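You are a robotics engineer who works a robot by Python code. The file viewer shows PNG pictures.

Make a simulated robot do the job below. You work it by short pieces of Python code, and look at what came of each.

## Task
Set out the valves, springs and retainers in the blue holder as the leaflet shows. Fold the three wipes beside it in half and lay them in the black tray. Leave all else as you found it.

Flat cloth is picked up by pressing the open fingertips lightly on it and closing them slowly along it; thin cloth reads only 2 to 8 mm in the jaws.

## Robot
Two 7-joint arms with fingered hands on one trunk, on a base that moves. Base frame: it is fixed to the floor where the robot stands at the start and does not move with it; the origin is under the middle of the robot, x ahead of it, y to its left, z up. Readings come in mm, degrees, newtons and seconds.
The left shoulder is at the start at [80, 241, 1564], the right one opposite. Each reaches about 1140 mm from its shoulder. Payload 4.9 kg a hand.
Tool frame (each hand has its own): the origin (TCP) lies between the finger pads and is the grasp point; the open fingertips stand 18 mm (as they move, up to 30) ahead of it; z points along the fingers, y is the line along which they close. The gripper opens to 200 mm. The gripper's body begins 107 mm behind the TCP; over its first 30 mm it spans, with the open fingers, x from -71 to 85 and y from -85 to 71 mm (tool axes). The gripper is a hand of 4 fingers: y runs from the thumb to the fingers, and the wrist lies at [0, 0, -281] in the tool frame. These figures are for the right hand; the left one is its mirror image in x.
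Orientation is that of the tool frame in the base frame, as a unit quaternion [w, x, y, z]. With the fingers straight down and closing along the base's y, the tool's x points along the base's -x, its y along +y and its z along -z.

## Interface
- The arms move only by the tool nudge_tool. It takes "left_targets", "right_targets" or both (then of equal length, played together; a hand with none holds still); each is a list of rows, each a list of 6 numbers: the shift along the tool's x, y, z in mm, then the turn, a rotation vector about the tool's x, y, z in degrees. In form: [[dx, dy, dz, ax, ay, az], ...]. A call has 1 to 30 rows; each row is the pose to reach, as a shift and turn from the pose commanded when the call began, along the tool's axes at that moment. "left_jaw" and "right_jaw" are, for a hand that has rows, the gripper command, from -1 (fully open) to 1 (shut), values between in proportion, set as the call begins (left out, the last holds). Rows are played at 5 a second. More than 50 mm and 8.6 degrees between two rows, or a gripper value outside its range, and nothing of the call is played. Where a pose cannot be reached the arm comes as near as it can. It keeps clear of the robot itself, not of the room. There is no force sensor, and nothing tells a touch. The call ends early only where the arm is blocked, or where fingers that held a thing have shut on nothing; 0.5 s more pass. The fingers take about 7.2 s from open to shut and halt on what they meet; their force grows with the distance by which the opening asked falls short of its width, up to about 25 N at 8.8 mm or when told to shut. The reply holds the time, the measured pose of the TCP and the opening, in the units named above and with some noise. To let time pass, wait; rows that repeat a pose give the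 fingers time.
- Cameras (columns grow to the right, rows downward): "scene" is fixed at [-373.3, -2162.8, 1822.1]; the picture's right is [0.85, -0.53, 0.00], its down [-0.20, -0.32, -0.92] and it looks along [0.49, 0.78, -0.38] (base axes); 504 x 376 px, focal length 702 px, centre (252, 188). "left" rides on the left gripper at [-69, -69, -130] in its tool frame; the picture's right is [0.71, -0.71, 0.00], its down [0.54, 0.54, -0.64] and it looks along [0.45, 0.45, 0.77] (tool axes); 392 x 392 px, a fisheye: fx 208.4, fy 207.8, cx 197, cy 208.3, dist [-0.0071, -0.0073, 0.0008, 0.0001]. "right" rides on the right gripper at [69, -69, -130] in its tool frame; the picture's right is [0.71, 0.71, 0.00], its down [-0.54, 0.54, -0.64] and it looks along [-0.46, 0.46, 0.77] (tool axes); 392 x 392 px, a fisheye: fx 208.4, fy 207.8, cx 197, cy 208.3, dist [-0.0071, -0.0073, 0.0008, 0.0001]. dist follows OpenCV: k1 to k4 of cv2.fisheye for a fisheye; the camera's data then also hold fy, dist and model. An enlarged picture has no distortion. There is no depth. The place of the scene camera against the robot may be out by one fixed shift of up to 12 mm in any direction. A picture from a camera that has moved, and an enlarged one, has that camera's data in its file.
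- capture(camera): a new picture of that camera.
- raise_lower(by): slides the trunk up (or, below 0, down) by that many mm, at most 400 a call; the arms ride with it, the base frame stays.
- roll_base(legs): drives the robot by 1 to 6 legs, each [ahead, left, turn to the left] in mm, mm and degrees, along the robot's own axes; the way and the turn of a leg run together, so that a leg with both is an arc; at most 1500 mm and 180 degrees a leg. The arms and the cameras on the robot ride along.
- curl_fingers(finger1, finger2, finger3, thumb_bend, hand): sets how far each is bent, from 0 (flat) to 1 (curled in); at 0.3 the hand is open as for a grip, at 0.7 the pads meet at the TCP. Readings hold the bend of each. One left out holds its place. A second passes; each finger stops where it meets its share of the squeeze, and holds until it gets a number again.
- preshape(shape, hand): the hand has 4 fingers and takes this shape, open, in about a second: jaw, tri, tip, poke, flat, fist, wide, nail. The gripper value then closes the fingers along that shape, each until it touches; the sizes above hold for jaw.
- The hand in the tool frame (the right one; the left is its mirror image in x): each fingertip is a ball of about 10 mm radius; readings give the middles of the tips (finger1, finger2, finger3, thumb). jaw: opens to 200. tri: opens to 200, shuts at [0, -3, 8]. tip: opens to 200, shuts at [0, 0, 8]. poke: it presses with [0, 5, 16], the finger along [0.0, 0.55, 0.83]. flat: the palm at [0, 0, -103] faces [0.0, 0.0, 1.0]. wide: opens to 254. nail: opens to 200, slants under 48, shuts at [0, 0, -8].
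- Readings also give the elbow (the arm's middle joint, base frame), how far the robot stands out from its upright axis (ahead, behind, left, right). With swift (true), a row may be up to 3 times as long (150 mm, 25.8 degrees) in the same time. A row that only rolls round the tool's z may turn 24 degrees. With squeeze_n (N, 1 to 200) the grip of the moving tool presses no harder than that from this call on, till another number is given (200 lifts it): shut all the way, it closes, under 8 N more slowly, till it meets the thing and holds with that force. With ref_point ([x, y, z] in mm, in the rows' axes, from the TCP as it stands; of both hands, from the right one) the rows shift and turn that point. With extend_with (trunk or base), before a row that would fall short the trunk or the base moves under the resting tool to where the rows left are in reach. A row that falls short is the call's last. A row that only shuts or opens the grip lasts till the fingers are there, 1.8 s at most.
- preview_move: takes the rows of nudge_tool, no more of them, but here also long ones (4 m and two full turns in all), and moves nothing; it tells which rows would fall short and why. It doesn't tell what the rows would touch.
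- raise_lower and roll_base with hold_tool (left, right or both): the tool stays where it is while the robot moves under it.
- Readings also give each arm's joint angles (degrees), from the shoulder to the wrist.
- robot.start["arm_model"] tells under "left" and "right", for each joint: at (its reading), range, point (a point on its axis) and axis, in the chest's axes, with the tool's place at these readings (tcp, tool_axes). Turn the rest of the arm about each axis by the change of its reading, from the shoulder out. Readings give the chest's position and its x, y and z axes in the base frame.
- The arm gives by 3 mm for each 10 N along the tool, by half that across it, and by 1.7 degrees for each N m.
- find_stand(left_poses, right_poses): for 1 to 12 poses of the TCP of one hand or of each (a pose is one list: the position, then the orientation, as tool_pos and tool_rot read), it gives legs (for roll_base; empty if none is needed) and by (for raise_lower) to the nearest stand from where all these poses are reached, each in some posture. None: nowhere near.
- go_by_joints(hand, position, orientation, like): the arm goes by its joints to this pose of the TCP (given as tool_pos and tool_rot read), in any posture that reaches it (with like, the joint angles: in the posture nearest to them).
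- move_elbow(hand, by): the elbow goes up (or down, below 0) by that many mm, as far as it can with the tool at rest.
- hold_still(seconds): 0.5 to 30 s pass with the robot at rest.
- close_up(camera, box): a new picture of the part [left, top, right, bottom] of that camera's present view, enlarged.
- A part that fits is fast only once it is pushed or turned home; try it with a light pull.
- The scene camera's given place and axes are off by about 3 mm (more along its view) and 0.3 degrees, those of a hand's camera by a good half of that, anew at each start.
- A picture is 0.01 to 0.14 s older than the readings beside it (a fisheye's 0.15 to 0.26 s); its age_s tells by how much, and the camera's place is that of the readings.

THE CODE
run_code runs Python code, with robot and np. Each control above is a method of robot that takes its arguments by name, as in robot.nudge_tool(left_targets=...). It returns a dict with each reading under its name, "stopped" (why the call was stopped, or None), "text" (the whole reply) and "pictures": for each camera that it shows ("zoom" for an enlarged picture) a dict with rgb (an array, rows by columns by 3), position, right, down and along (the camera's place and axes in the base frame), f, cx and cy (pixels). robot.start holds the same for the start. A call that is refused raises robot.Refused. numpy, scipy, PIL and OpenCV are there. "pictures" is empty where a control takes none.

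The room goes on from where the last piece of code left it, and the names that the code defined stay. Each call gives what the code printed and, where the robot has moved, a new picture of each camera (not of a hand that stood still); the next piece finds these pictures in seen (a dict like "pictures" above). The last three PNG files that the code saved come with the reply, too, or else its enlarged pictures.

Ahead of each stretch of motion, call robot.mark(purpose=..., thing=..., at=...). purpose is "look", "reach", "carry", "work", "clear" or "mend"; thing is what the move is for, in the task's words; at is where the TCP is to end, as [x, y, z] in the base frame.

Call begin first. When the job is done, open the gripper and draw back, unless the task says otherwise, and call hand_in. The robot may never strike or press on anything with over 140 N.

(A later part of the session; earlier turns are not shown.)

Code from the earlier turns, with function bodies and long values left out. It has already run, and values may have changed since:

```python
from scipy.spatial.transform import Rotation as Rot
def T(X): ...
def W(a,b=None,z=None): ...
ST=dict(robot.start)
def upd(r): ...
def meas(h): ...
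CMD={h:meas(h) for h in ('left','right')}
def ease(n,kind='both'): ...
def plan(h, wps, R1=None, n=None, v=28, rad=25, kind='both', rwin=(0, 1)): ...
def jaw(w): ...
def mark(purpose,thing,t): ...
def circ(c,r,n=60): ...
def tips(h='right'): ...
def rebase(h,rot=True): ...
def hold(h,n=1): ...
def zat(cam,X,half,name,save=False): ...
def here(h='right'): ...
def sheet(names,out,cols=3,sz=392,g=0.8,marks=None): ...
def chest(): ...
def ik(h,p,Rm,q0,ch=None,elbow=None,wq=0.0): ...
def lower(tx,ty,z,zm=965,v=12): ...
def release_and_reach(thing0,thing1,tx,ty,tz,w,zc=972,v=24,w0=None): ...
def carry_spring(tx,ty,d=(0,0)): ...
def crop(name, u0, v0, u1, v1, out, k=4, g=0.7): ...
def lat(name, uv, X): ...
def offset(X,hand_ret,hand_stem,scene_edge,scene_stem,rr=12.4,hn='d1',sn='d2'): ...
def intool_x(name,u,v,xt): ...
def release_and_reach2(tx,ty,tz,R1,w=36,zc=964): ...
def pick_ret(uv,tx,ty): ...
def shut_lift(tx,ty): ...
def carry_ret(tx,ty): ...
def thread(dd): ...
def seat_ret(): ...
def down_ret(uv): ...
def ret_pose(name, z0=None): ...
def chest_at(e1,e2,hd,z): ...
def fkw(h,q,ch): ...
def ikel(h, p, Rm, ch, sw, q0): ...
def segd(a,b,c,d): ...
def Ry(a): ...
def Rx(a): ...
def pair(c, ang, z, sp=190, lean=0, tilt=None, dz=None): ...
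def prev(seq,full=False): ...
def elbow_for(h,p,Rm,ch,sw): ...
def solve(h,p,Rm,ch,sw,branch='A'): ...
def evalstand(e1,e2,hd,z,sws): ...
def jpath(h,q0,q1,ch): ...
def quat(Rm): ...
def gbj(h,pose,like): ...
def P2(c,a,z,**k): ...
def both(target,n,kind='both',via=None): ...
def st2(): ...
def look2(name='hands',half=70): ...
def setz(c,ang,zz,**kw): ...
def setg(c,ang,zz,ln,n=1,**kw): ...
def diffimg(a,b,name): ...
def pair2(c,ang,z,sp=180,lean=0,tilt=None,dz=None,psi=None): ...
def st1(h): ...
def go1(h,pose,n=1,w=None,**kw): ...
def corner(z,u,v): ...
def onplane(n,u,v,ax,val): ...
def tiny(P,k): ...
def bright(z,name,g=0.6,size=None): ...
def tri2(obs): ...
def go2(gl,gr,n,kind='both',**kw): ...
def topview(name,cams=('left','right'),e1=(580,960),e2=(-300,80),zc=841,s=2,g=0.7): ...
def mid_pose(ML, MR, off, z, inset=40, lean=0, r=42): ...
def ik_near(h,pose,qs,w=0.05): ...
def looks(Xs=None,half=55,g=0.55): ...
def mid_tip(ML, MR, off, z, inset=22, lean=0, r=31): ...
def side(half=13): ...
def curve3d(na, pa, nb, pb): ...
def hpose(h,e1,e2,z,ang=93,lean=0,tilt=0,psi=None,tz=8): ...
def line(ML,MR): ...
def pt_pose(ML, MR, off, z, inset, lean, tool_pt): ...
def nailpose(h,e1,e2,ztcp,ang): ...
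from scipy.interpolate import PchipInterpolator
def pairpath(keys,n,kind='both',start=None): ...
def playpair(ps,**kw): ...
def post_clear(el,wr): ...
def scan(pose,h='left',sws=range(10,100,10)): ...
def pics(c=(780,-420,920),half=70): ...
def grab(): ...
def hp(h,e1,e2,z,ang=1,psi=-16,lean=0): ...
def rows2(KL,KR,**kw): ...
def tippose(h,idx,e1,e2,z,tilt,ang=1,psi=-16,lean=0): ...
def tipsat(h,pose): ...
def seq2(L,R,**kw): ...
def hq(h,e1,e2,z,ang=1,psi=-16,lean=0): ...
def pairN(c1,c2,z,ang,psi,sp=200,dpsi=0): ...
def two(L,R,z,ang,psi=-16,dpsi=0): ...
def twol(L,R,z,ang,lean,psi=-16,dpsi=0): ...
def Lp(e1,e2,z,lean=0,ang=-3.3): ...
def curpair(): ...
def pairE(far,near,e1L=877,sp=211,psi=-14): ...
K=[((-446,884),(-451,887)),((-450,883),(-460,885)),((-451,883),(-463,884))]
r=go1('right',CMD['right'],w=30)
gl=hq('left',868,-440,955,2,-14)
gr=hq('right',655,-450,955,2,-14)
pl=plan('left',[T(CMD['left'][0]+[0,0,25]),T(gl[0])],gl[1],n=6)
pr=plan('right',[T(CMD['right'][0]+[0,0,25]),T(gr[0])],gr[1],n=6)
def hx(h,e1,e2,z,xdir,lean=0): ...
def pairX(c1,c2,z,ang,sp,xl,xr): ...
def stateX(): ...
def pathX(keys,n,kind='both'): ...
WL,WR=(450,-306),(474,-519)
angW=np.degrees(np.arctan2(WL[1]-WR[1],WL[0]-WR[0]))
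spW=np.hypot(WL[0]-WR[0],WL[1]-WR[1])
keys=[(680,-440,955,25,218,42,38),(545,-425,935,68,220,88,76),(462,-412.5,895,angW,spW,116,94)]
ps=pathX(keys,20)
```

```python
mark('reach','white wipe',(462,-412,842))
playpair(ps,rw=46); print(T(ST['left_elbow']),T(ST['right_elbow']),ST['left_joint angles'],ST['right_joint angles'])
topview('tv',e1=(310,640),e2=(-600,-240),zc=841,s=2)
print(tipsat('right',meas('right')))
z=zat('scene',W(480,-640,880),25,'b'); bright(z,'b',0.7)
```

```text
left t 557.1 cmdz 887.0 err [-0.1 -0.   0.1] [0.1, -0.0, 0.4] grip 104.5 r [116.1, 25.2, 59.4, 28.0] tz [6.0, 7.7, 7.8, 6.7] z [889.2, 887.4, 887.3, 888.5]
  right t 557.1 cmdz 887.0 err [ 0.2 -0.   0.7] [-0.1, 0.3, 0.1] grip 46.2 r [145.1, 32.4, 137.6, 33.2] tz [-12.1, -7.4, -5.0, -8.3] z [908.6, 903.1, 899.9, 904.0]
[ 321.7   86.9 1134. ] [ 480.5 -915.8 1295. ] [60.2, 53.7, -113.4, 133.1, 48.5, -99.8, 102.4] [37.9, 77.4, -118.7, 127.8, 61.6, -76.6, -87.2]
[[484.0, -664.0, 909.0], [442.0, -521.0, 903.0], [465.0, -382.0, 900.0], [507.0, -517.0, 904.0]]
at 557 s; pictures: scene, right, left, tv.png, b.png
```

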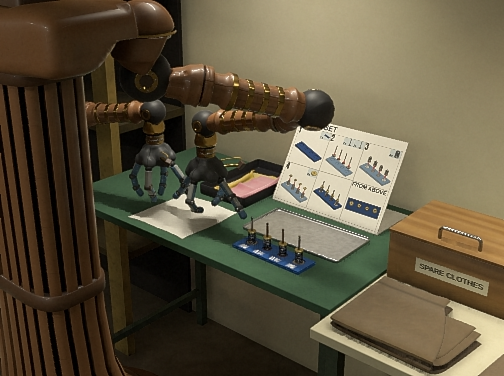

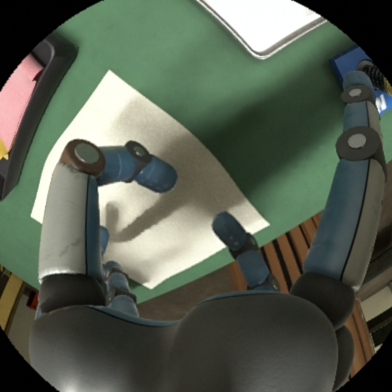

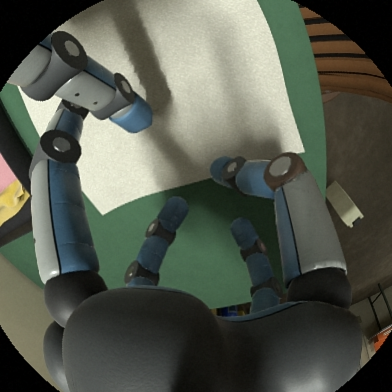

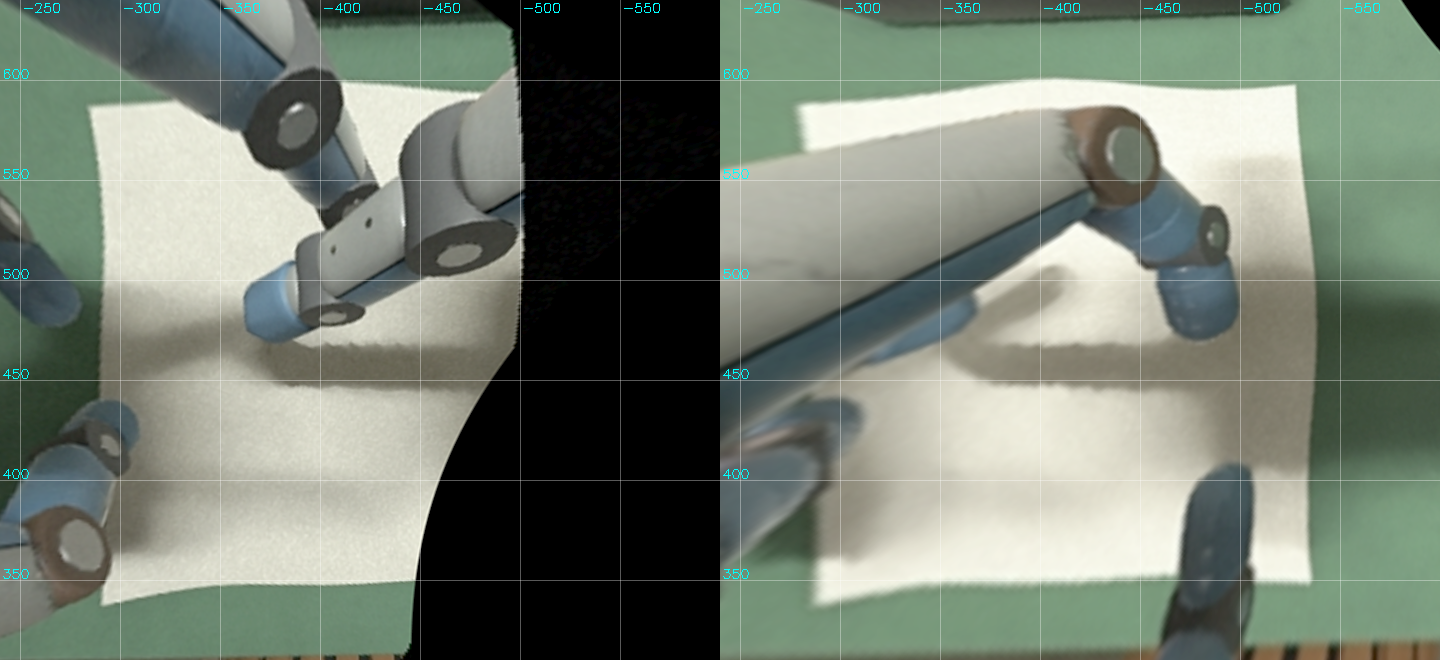

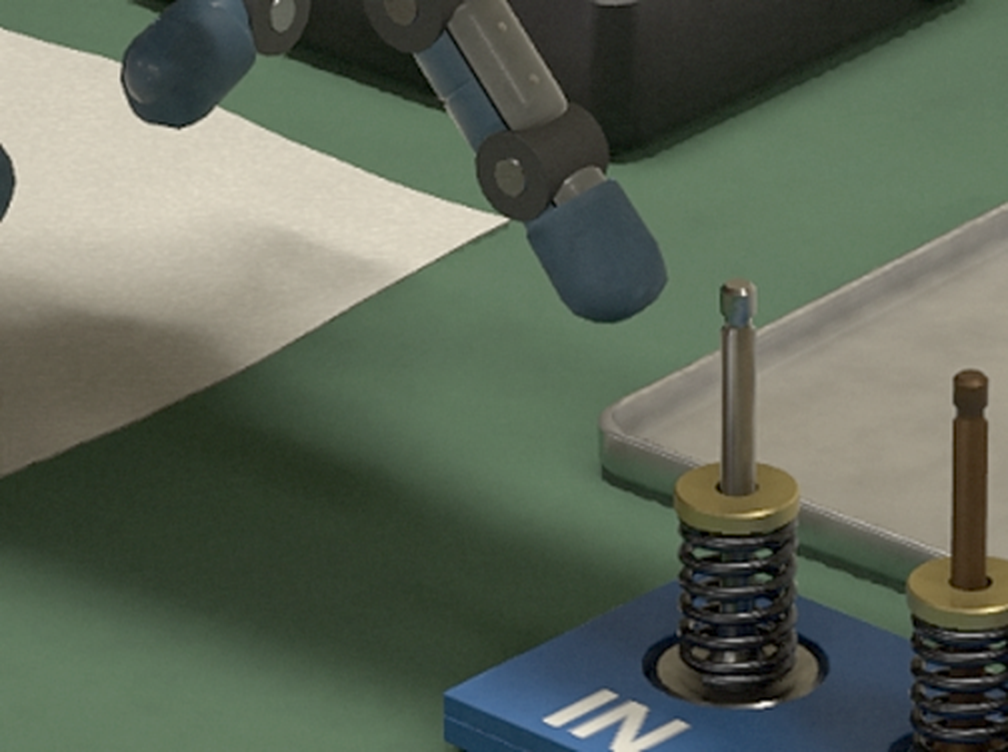

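```python
WL,WR=(450,-314),(476,-519)
def twoX(z,L=WL,R=WR,xl=118,xr=95,lean=0): return {'left':hx('left',L[0],L[1],z,xl,lean),'right':hx('right',R[0],R[1],z,xr,lean)}
ps=[twoX(z,(450,-306-8*s),(474+2*s,-519),116+2*s,94+s) for z,s in ((893,.1),(889,.25),(884,.45),(879,.65),(874,.85),(869,1),(865,1),(861,1),(858,1),(856,1))]
t=prev(ps); print(t)
if t.startswith('every'):
    playpair(ps,lw=46,rw=46,squeeze_n=14)
    ok=all(np.hypot(*ST[h+'_fingertips'][i][:2])>143 for h in ('left','right') for i in (0,2)); print('spread',ok)
    if ok:
        playpair([twoX(z) for z in (851,846,843,841.5,841.5)]); looks(half=60)
        z=zat('scene',W(470,-520,870),40,'b'); bright(z,'b',0.7)
```

```text
every row is in reach
  left t 559.7 cmdz 848.0 err [-0.3  0.2  0.4] [0.3, -0.2, 0.1] grip 47.6 r [146.0, 32.5, 146.6, 33.4] tz [-13.1, -8.8, -12.8, -7.4] z [870.1, 865.0, 868.6, 864.0]
  right t 559.7 cmdz 848.0 err [-0.   0.6  0.1] [0.1, -0.1, 0.1] grip 46.2 r [145.1, 32.4, 137.6, 33.2] tz [-12.1, -7.4, -5.0, -8.3] z [868.0, 863.4, 861.3, 864.5]
spread False
at 560 s; pictures: scene, right, left
```

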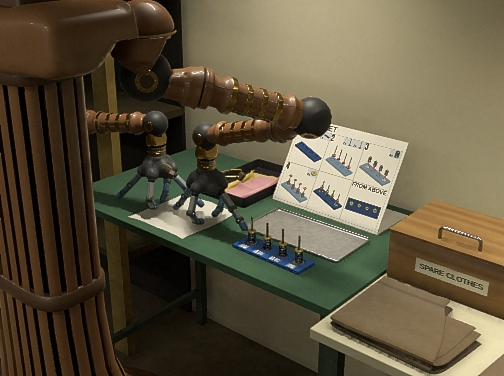

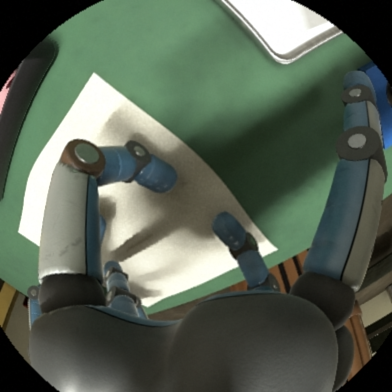

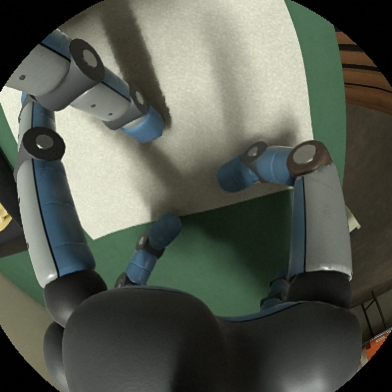

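```python
playpair([twoX(z) for z in (851,846,843,841.3,841.3)]); looks(half=60)
z=zat('scene',W(470,-520,870),40,'b'); bright(z,'b',0.7)
```

```text
left t 561.9 cmdz 833.3 err [-0.2  0.1  1.5] [0.2, -0.1, 0.1] grip 46.7 r [146.0, 32.2, 146.6, 33.4] tz [-13.1, -7.1, -12.8, -7.4] z [856.1, 849.8, 855.4, 850.3]
  right t 561.9 cmdz 833.3 err [-0.1  0.   0.3] [0.1, -0.1, 0.1] grip 46.5 r [140.1, 28.4, 141.7, 31.4] tz [-8.6, -10.4, -8.6, -9.0] z [850.0, 852.0, 850.4, 850.7]
at 562 s; pictures: scene, right, left, hands.png, b.png
```

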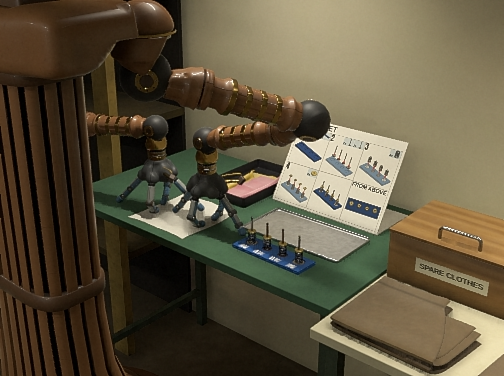

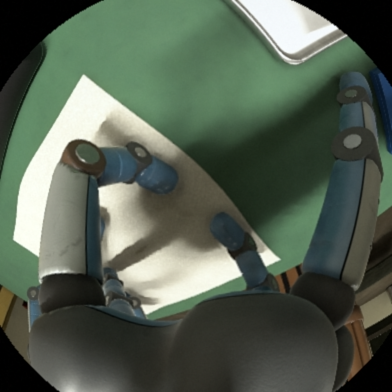

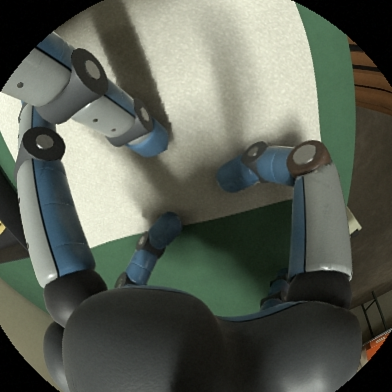

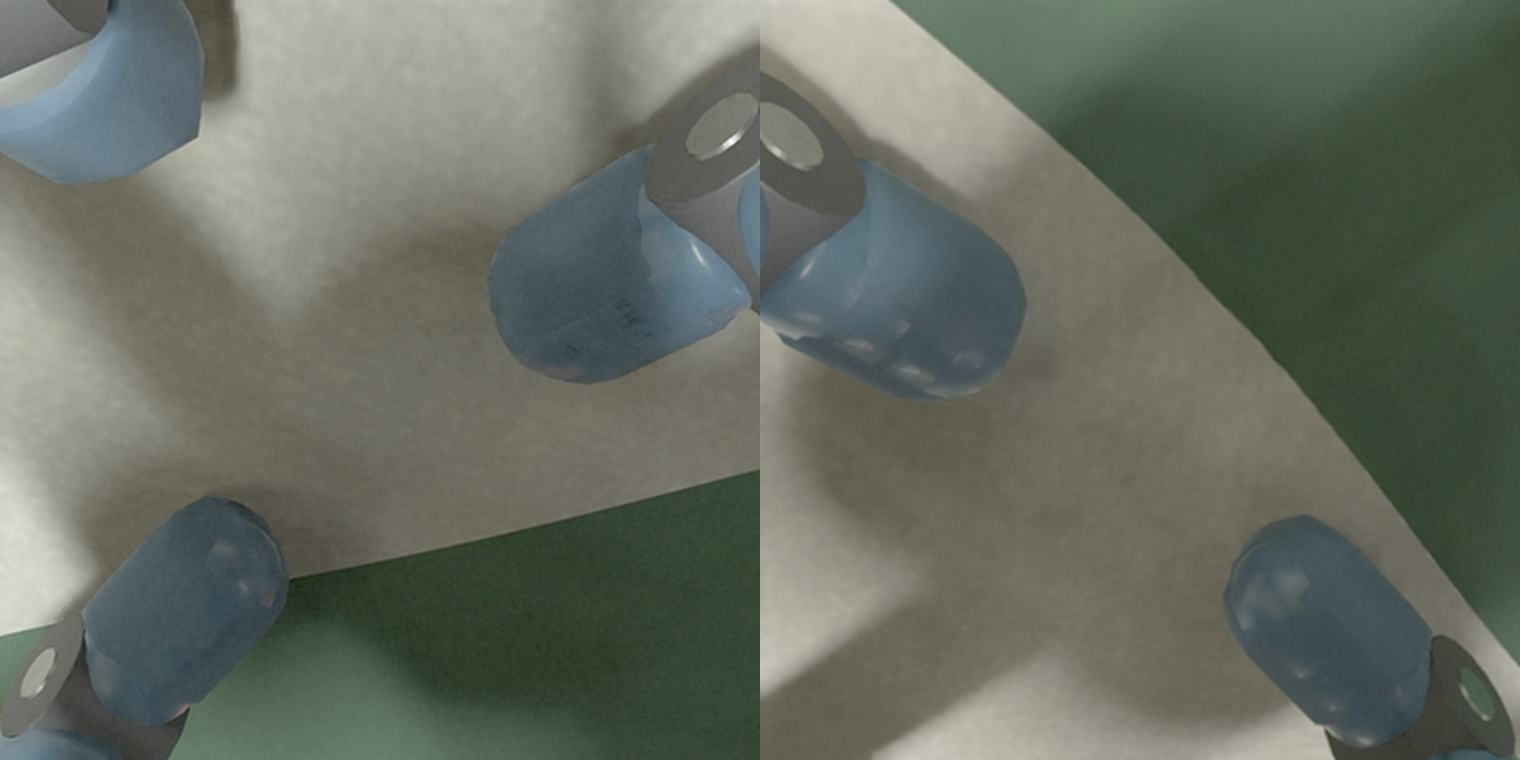

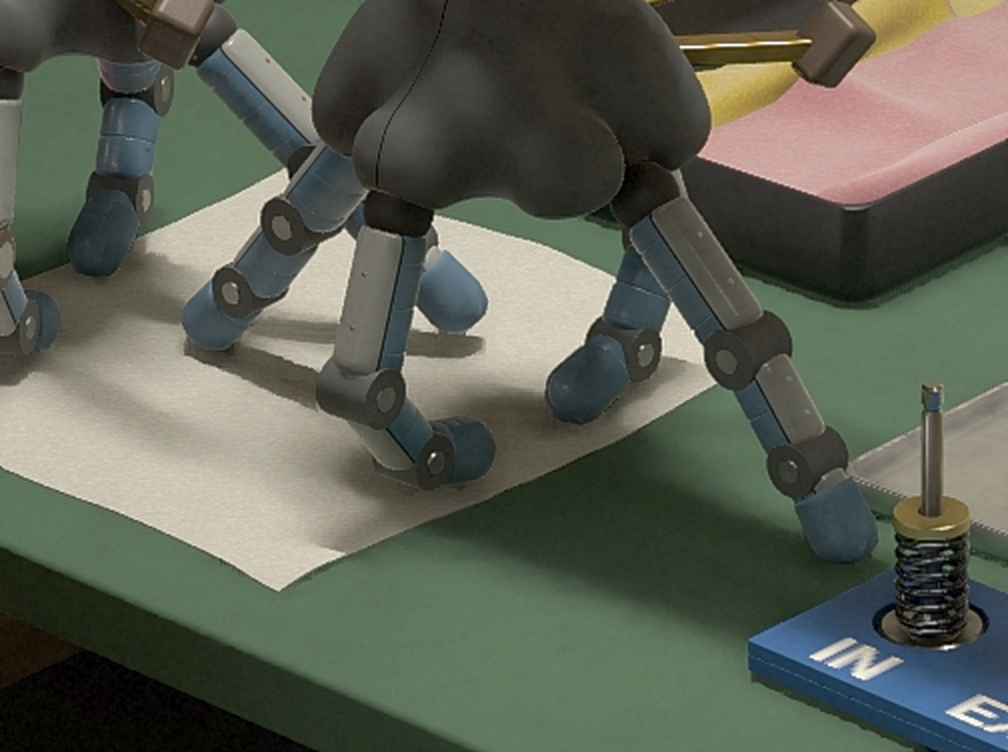

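```python
mark('work','white wipe',(458,-416,841))
WR=(467,-519)
pr=[hx('right',e,-519,z,95) for e,z in ((476,845),(471,846),(467,845),(467,842),(467,840.9))]
seq2(None,pr)
g={'left':hx('left',*WL,841.3,118),'right':hx('right',*WR,840.8,95)}
playpair([g]*3,lw=0,rw=0,squeeze_n=5); looks(half=50)
topview('tv',e1=(310,640),e2=(-600,-240),zc=841,s=2)
z=zat('scene',W(470,-420,860),32,'b'); bright(z,'b',0.7)
```

```text
right t 563.4 cmdz 832.9 err [-0.2  0.3  0.9] [0.1, -0.1, 0.1] grip 47.6 r [147.1, 32.0, 145.8, 32.7] tz [-13.4, -8.7, -14.2, -7.9] z [855.0, 850.4, 856.2, 849.8]
  left t 566.5 cmdz 833.3 err [-0.8 -0.1  2.1] [0.4, -0.2, 0.1] grip 0.0 r [136.8, 9.9, 136.3, 7.8] tz [-6.6, -8.2, -4.9, -6.6] z [850.4, 851.5, 847.9, 850.1]
  right t 566.5 cmdz 832.8 err [-0.3  0.7  2.1] [0.2, -0.1, -0.0] grip 0.4 r [137.4, 11.6, 138.1, 7.7] tz [-5.4, -8.0, -7.0, -8.3] z [848.0, 850.9, 850.2, 851.2]
at 567 s; pictures: scene, right, left, hands.png, tv.png, b.png
```

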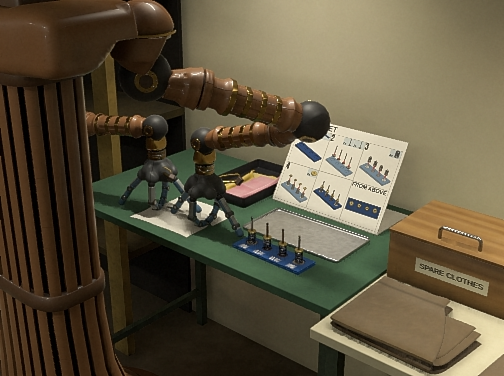

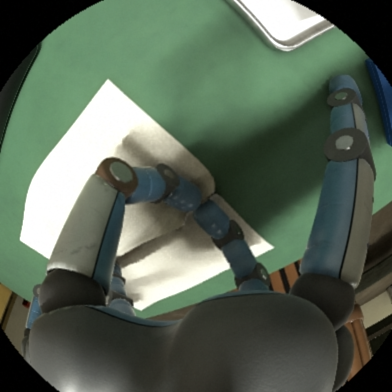

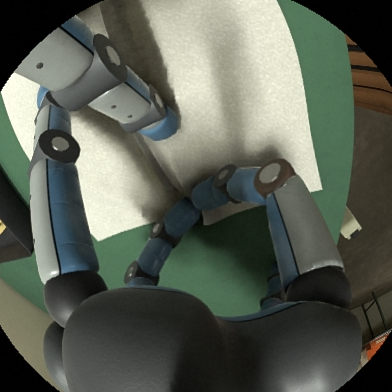

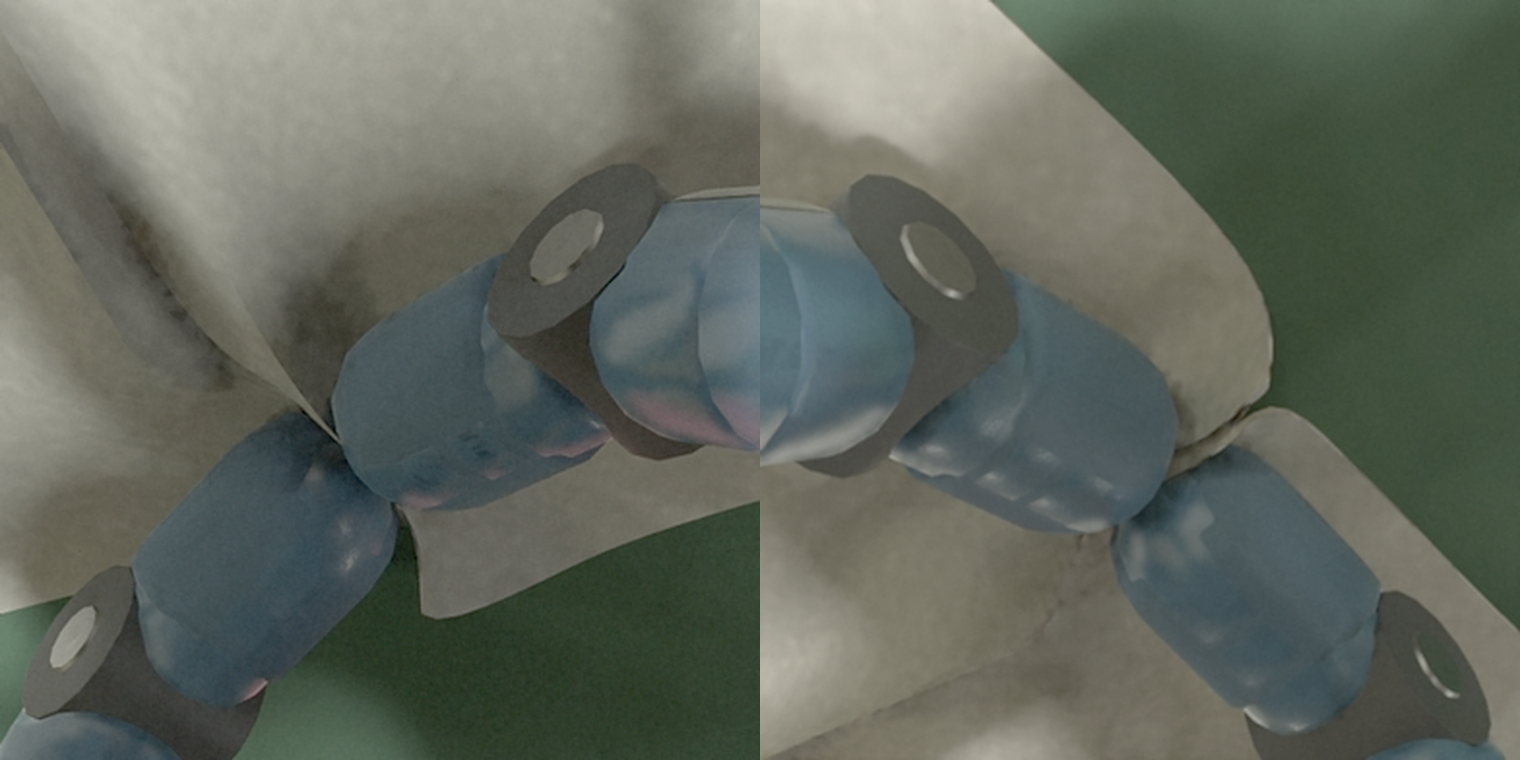

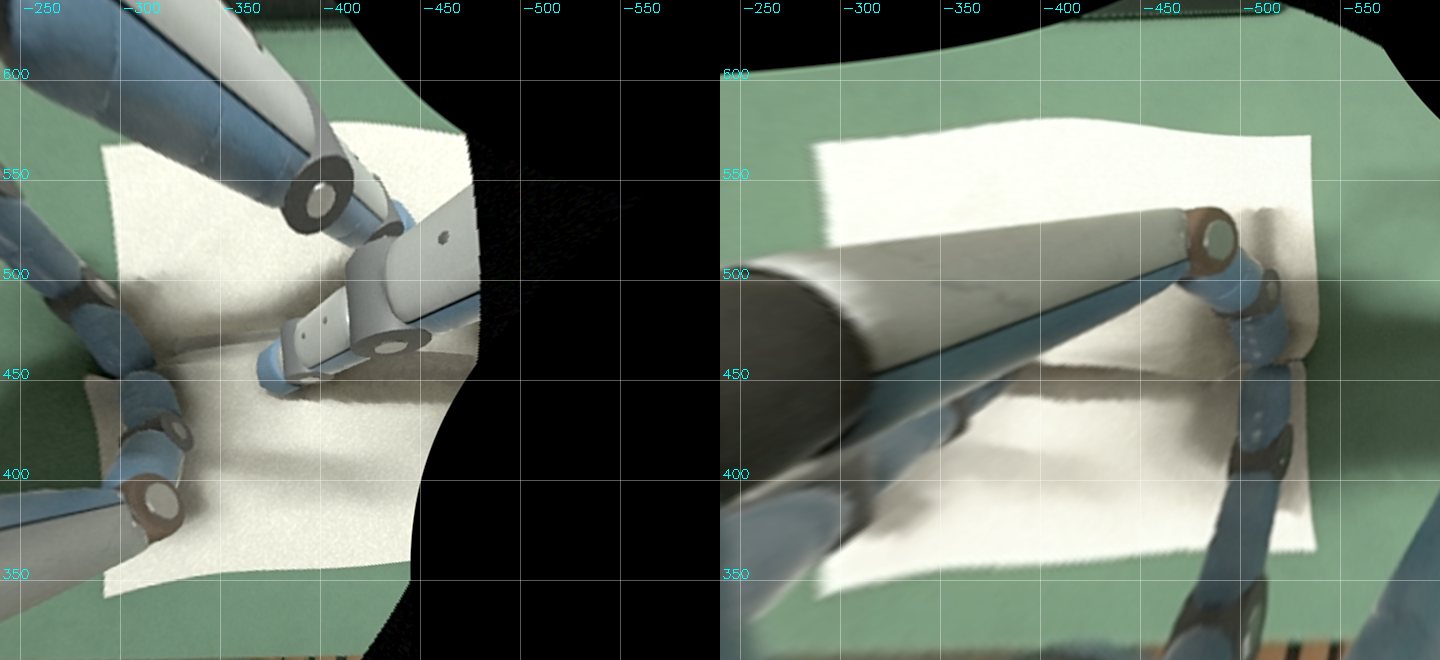

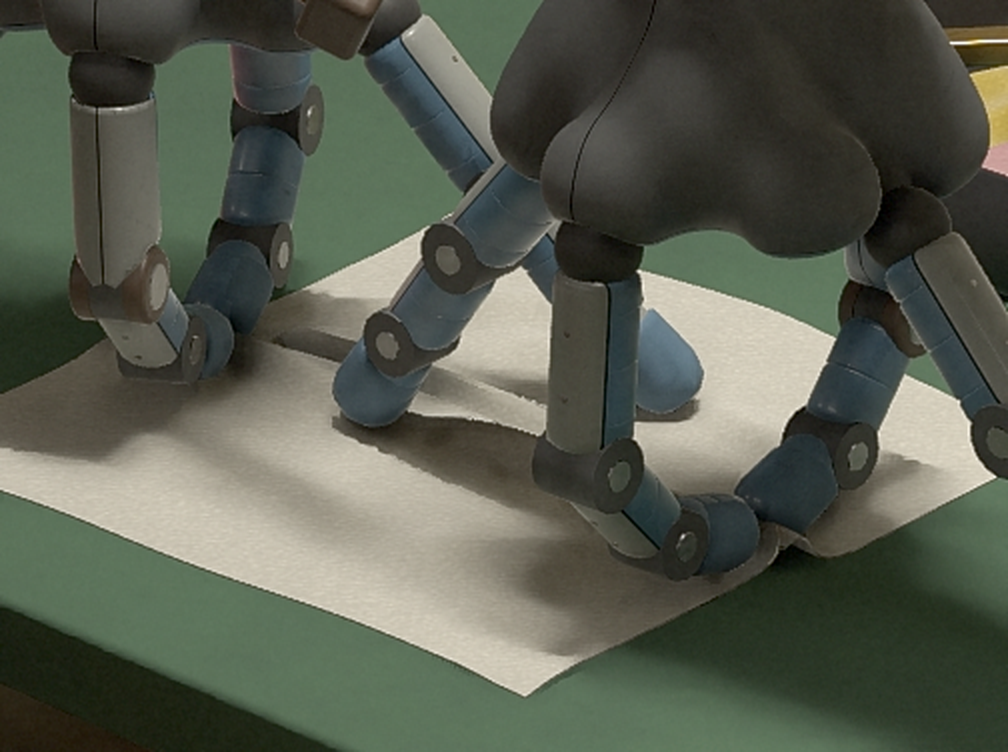

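```python
mark('carry','white wipe',(772,-445,890))
s0=stateX(); print(np.round(s0,1))
ps=pathX([(458.5,-416.5,890,s0[3],s0[4]+1,118,95)],8)
playpair(ps); looks(half=50)
z=zat('scene',W(470,-420,880),32,'b'); bright(z,'b',0.7)
```

```text
[ 458.5 -416.5  841.    94.7  205.7  118.    95. ]
  left t 569.4 cmdz 882.0 err [0.1 0.3 0.5] [0.5, -0.1, 0.1] grip 0.0 r [130.5, 9.9, 121.4, 7.8] tz [-1.1, -8.2, 2.7, -6.6] z [891.8, 898.6, 887.6, 897.2]
  right t 569.4 cmdz 882.0 err [ 0.4  0.1 -0.1] [0.1, -0.1, 0.1] grip 0.3 r [121.6, 11.6, 122.4, 7.7] tz [4.5, -8.0, 2.5, -8.3] z [885.3, 897.9, 887.5, 898.2]
at 570 s; pictures: scene, right, left, hands.png, b.png
```

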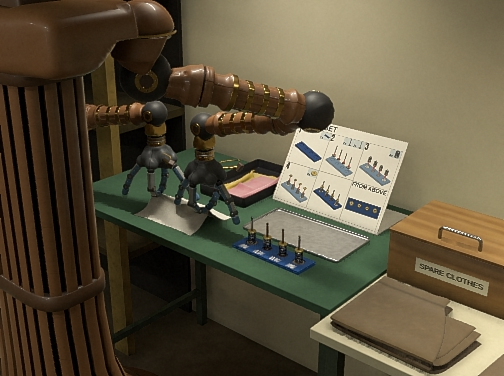

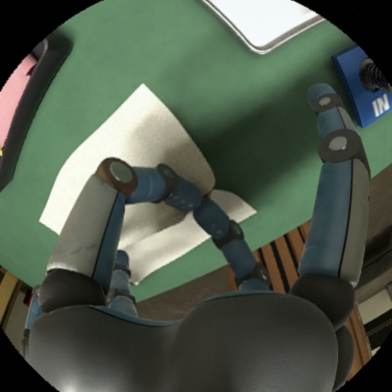

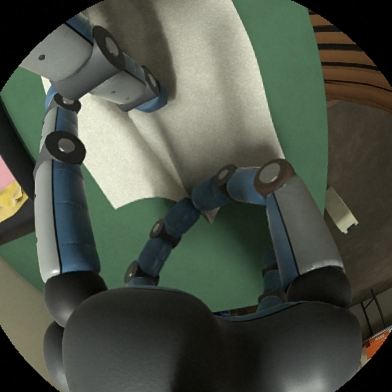

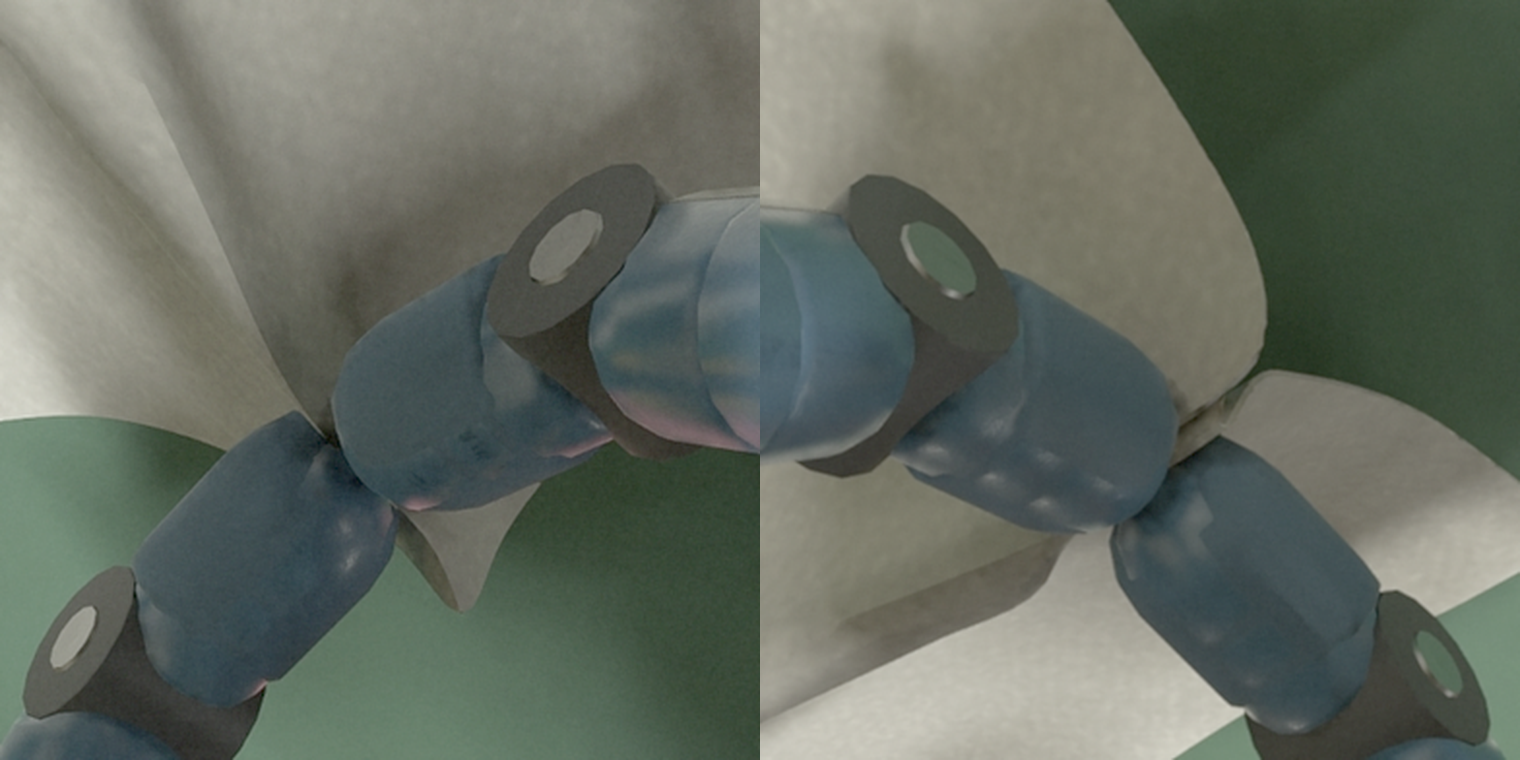

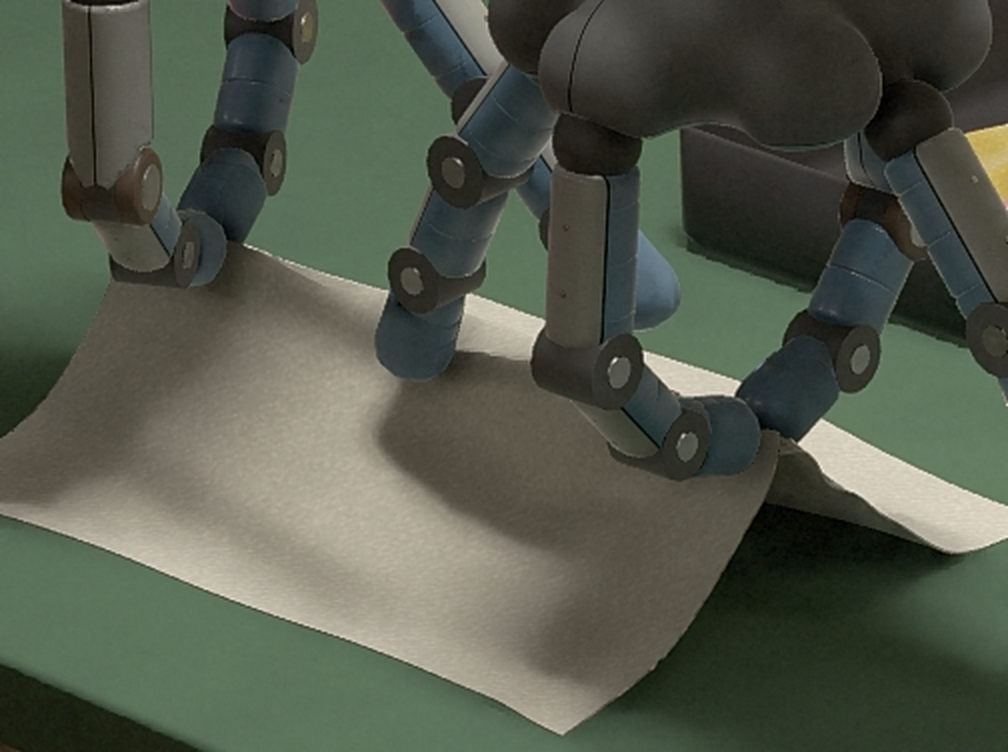

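```python
p,Rm=CMD['left']; r=go1('left',(p+np.array([0,0,2.]),Rm),squeeze_n=14)
r=upd(robot.curl_fingers(finger3=0.5,hand='left')); st1('left')
ps=pathX([(462,-416,945,93,208,113,97),(490,-414,990,84,208,101,92)],11)
print(prev(ps)); playpair(ps); print(T(ST['left_elbow']),ST['left_joint angles']); ch=chest(); print(scan(CMD['left'],sws=(60,70,80,90)))
pics(c=(490,-414,920),half=50)
```

```text
left t 575.8 cmdz 884.0 err [-0.2  0.   0.3] [0.3, -0.1, 0.1] grip 111.3 r [126.2, 9.9, 88.5, 7.8] tz [2.3, -8.2, 13.7, -6.6] z [890.3, 900.4, 878.4, 898.9]
every row is in reach
  left t 578.5 cmdz 982.0 err [ 0.2  0.6 -0.1] [0.4, -0.1, 0.1] grip 111.3 r [126.2, 10.4, 64.3, 7.8] tz [2.3, -7.9, 9.1, -6.6] z [987.8, 997.7, 980.7, 996.5]
  right t 578.5 cmdz 982.0 err [ 0.2 -0.1 -0.3] [-0.2, -0.0, -0.1] grip 0.2 r [121.6, 10.8, 121.8, 7.7] tz [4.5, -8.4, 4.1, -8.3] z [985.1, 998.1, 985.7, 998.0]
[ 404.4   92.7 1229. ] [50.7, 66.9, -100.3, 132.7, 66.3, -98.2, 93.1]
L=423 60:j6=107,e2=67,z=1153,cl=163 | 70:j6=99,e2=88,z=1209,cl=136 | 80:j6=90,e2=98,z=1268,cl=114 | 90:j6=82,e2=97,z=1330,cl=95
at 579 s; pictures: scene, right, left, sc.png, hands.png
```

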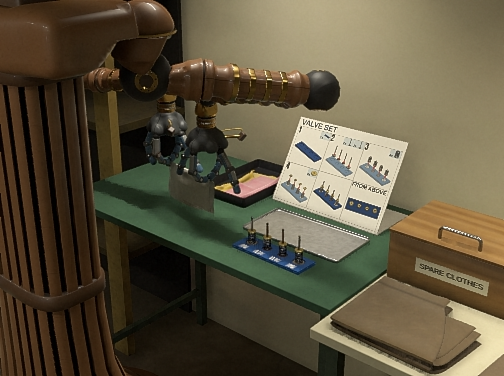

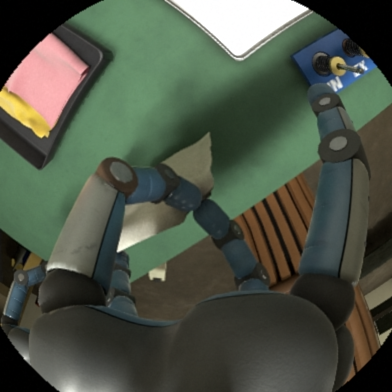

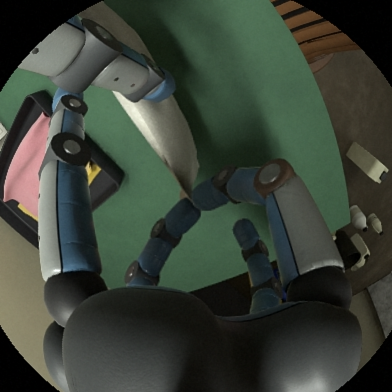

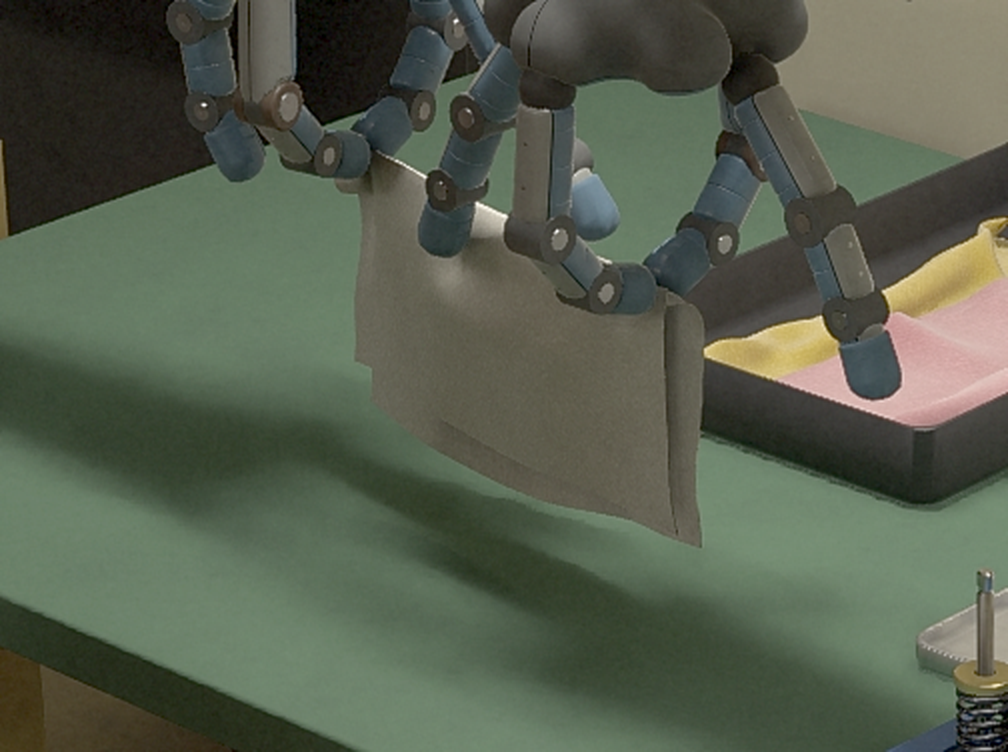

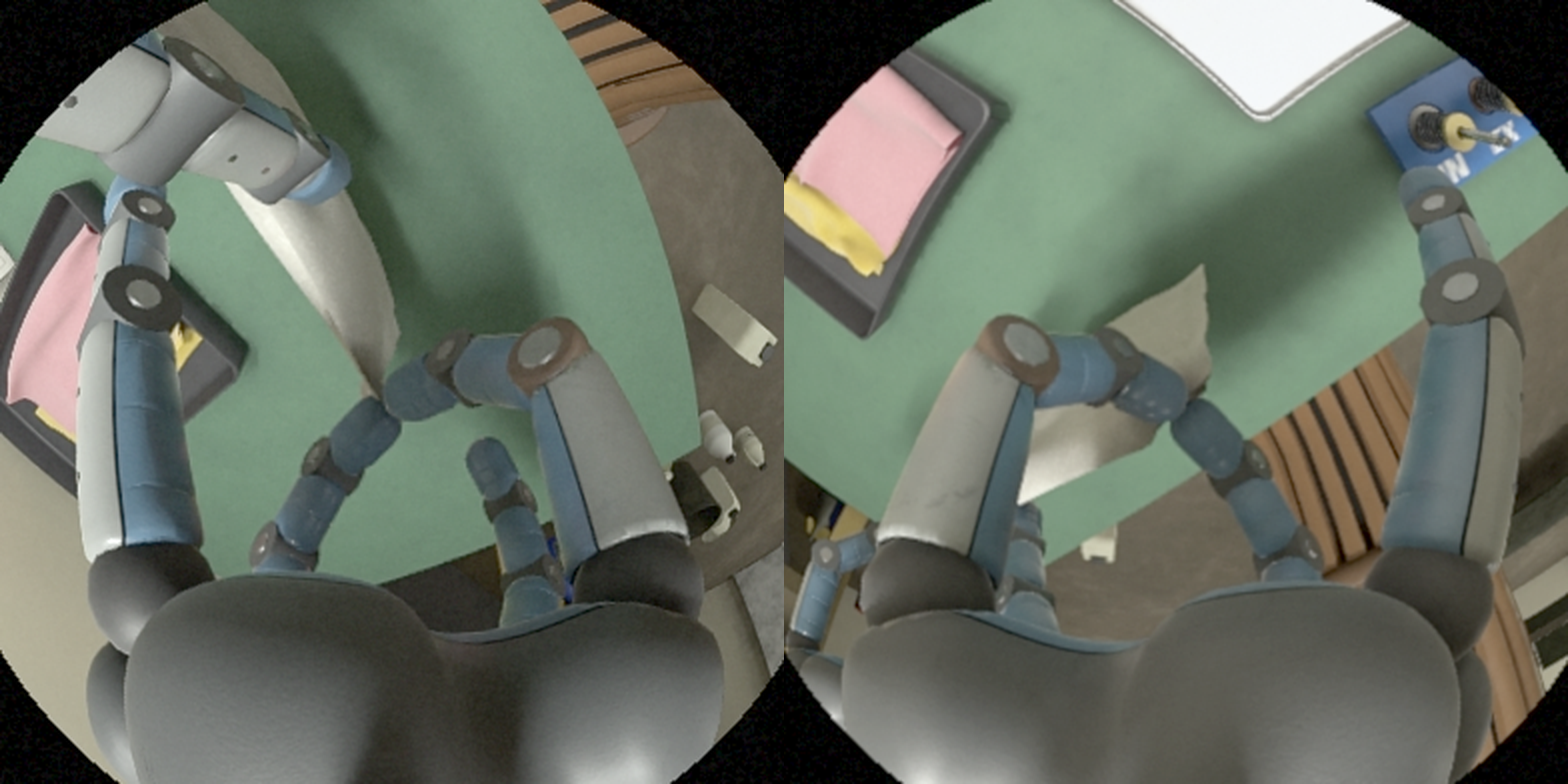

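```python
keys=[(560,-418,1012,60,208,76,71),(670,-400,1022,26,208,41,39),(772,-350,1020,1,208,15,15)]
ps=pathX(keys,20); t=prev(ps); print(t)
print([ (round(T(p['left'][0])[0]),round(T(p['left'][0])[1]),scan(p['left'],sws=(70,80)).split('cl=')[1].split()[0],scan(p['left'],sws=(80,)).split('cl=')[1]) for p in ps[3::2]])
if t.startswith('every'):
    playpair(ps); print(T(ST['left_elbow']),ST['left_joint angles']); pics(c=(770,-380,930),half=50)
```

```text
every row is in reach
[(542, -316, '120', '99'), (589, -324, '103', '84'), (647, -335, '90', '72'), (709, -345, '86', '70'), (766, -355, '103', '90'), (813, -358, '127', '117'), (847, -354, '148', '139'), (869, -350, '162', '154'), (876, -348, '167', '160')]
  left t 587.3 cmdz 1012.0 err [ 0.9  0.2 -0.2] [-0.1, -0.1, -0.1] grip 111.3 r [126.2, 7.8, 59.9, 5.6] tz [2.3, -10.2, 7.9, -8.5] z [1017.8, 1030.0, 1011.8, 1028.3]
  right t 587.3 cmdz 1012.0 err [-0.   0.4 -0.4] [0.2, 0.1, -0.1] grip 0.5 r [121.6, 10.8, 121.8, 7.7] tz [4.5, -8.4, 4.1, -8.3] z [1015.2, 1028.0, 1015.4, 1027.9]
[ 545.9  -90.6 1342. ] [19.2, 81.1, -90.3, 63.2, 82.0, -85.4, -30.7]
at 588 s; pictures: scene, right, left, sc.png, hands.png
```

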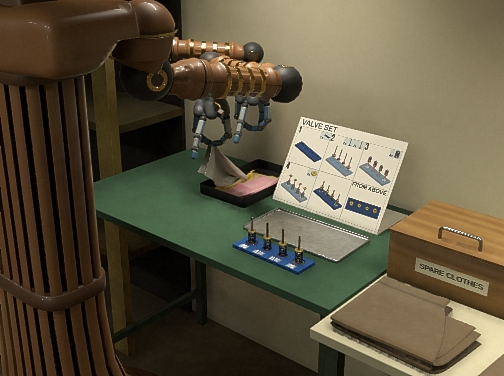

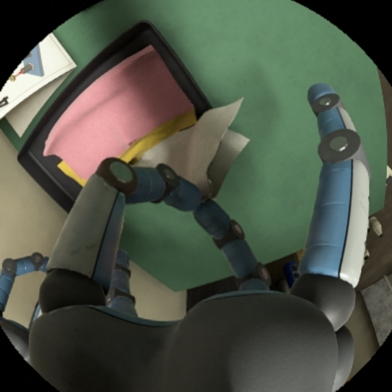

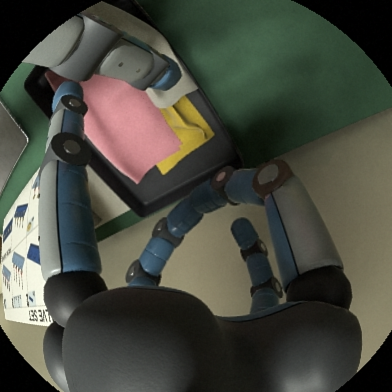

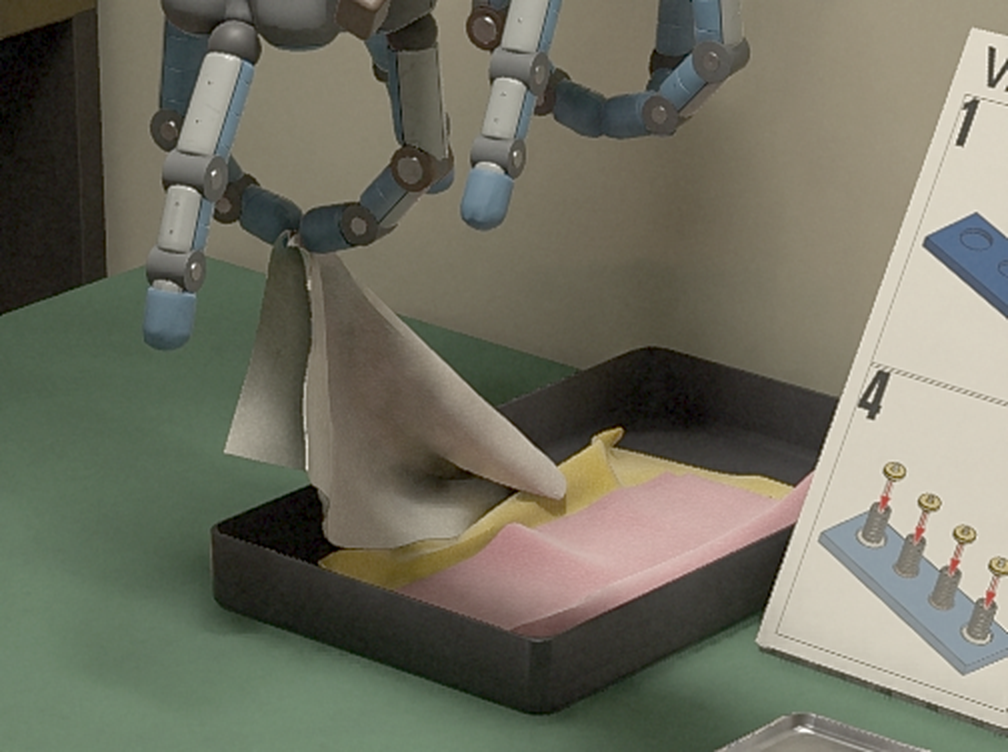

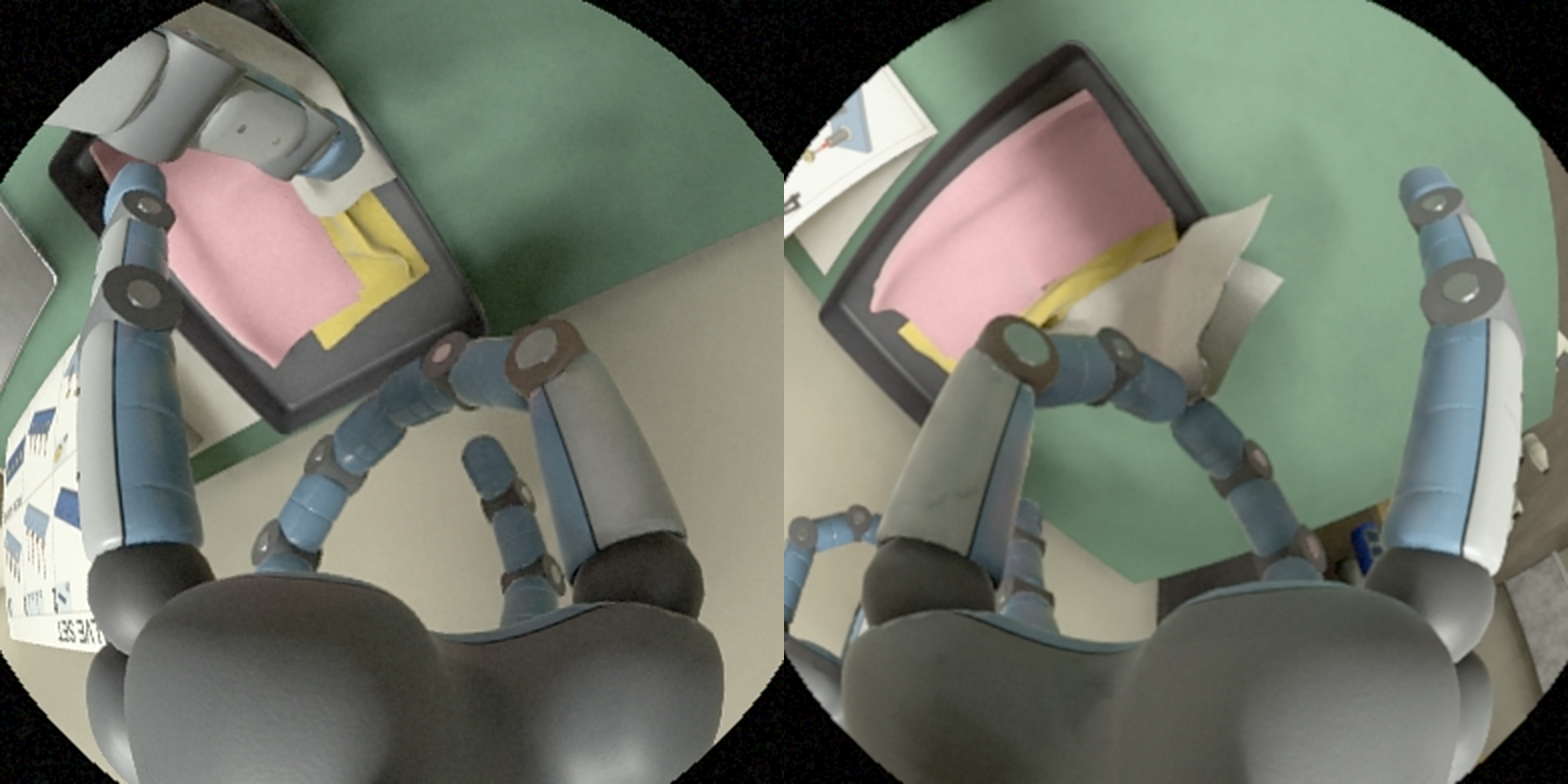

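```python
grab()
print('tip',tri2([('a',564,495),('L',328,216)]))
print('near corners',tri2([('a',224,453),('R',1283-784,279)]),tri2([('a',307,470),('R',1270-784,195)]))
print(T(CMD['left'][0]),T(CMD['right'][0]))
z=zat('scene',W(730,-345,920),30,'b'); bright(z,'b',0.7)
z=zat('left',W(770,-340,880),50,'c'); bright(z,'c',0.8)
z=zat('right',W(720,-340,880),65,'d'); bright(z,'d',0.8)
```

```text
tip (array([ 821.4, -371.7,  852. ]), [1.5, 1.5])
near corners (array([ 613.5, -342.5,  930.5]), [7.9, 7.9]) (array([ 605.2, -395.8,  939.3]), [14.0, 14.0])
[ 876.  -348.2 1020. ] [ 668.  -351.8 1020. ]
at 592 s; pictures: b.png, c.png, d.png
```

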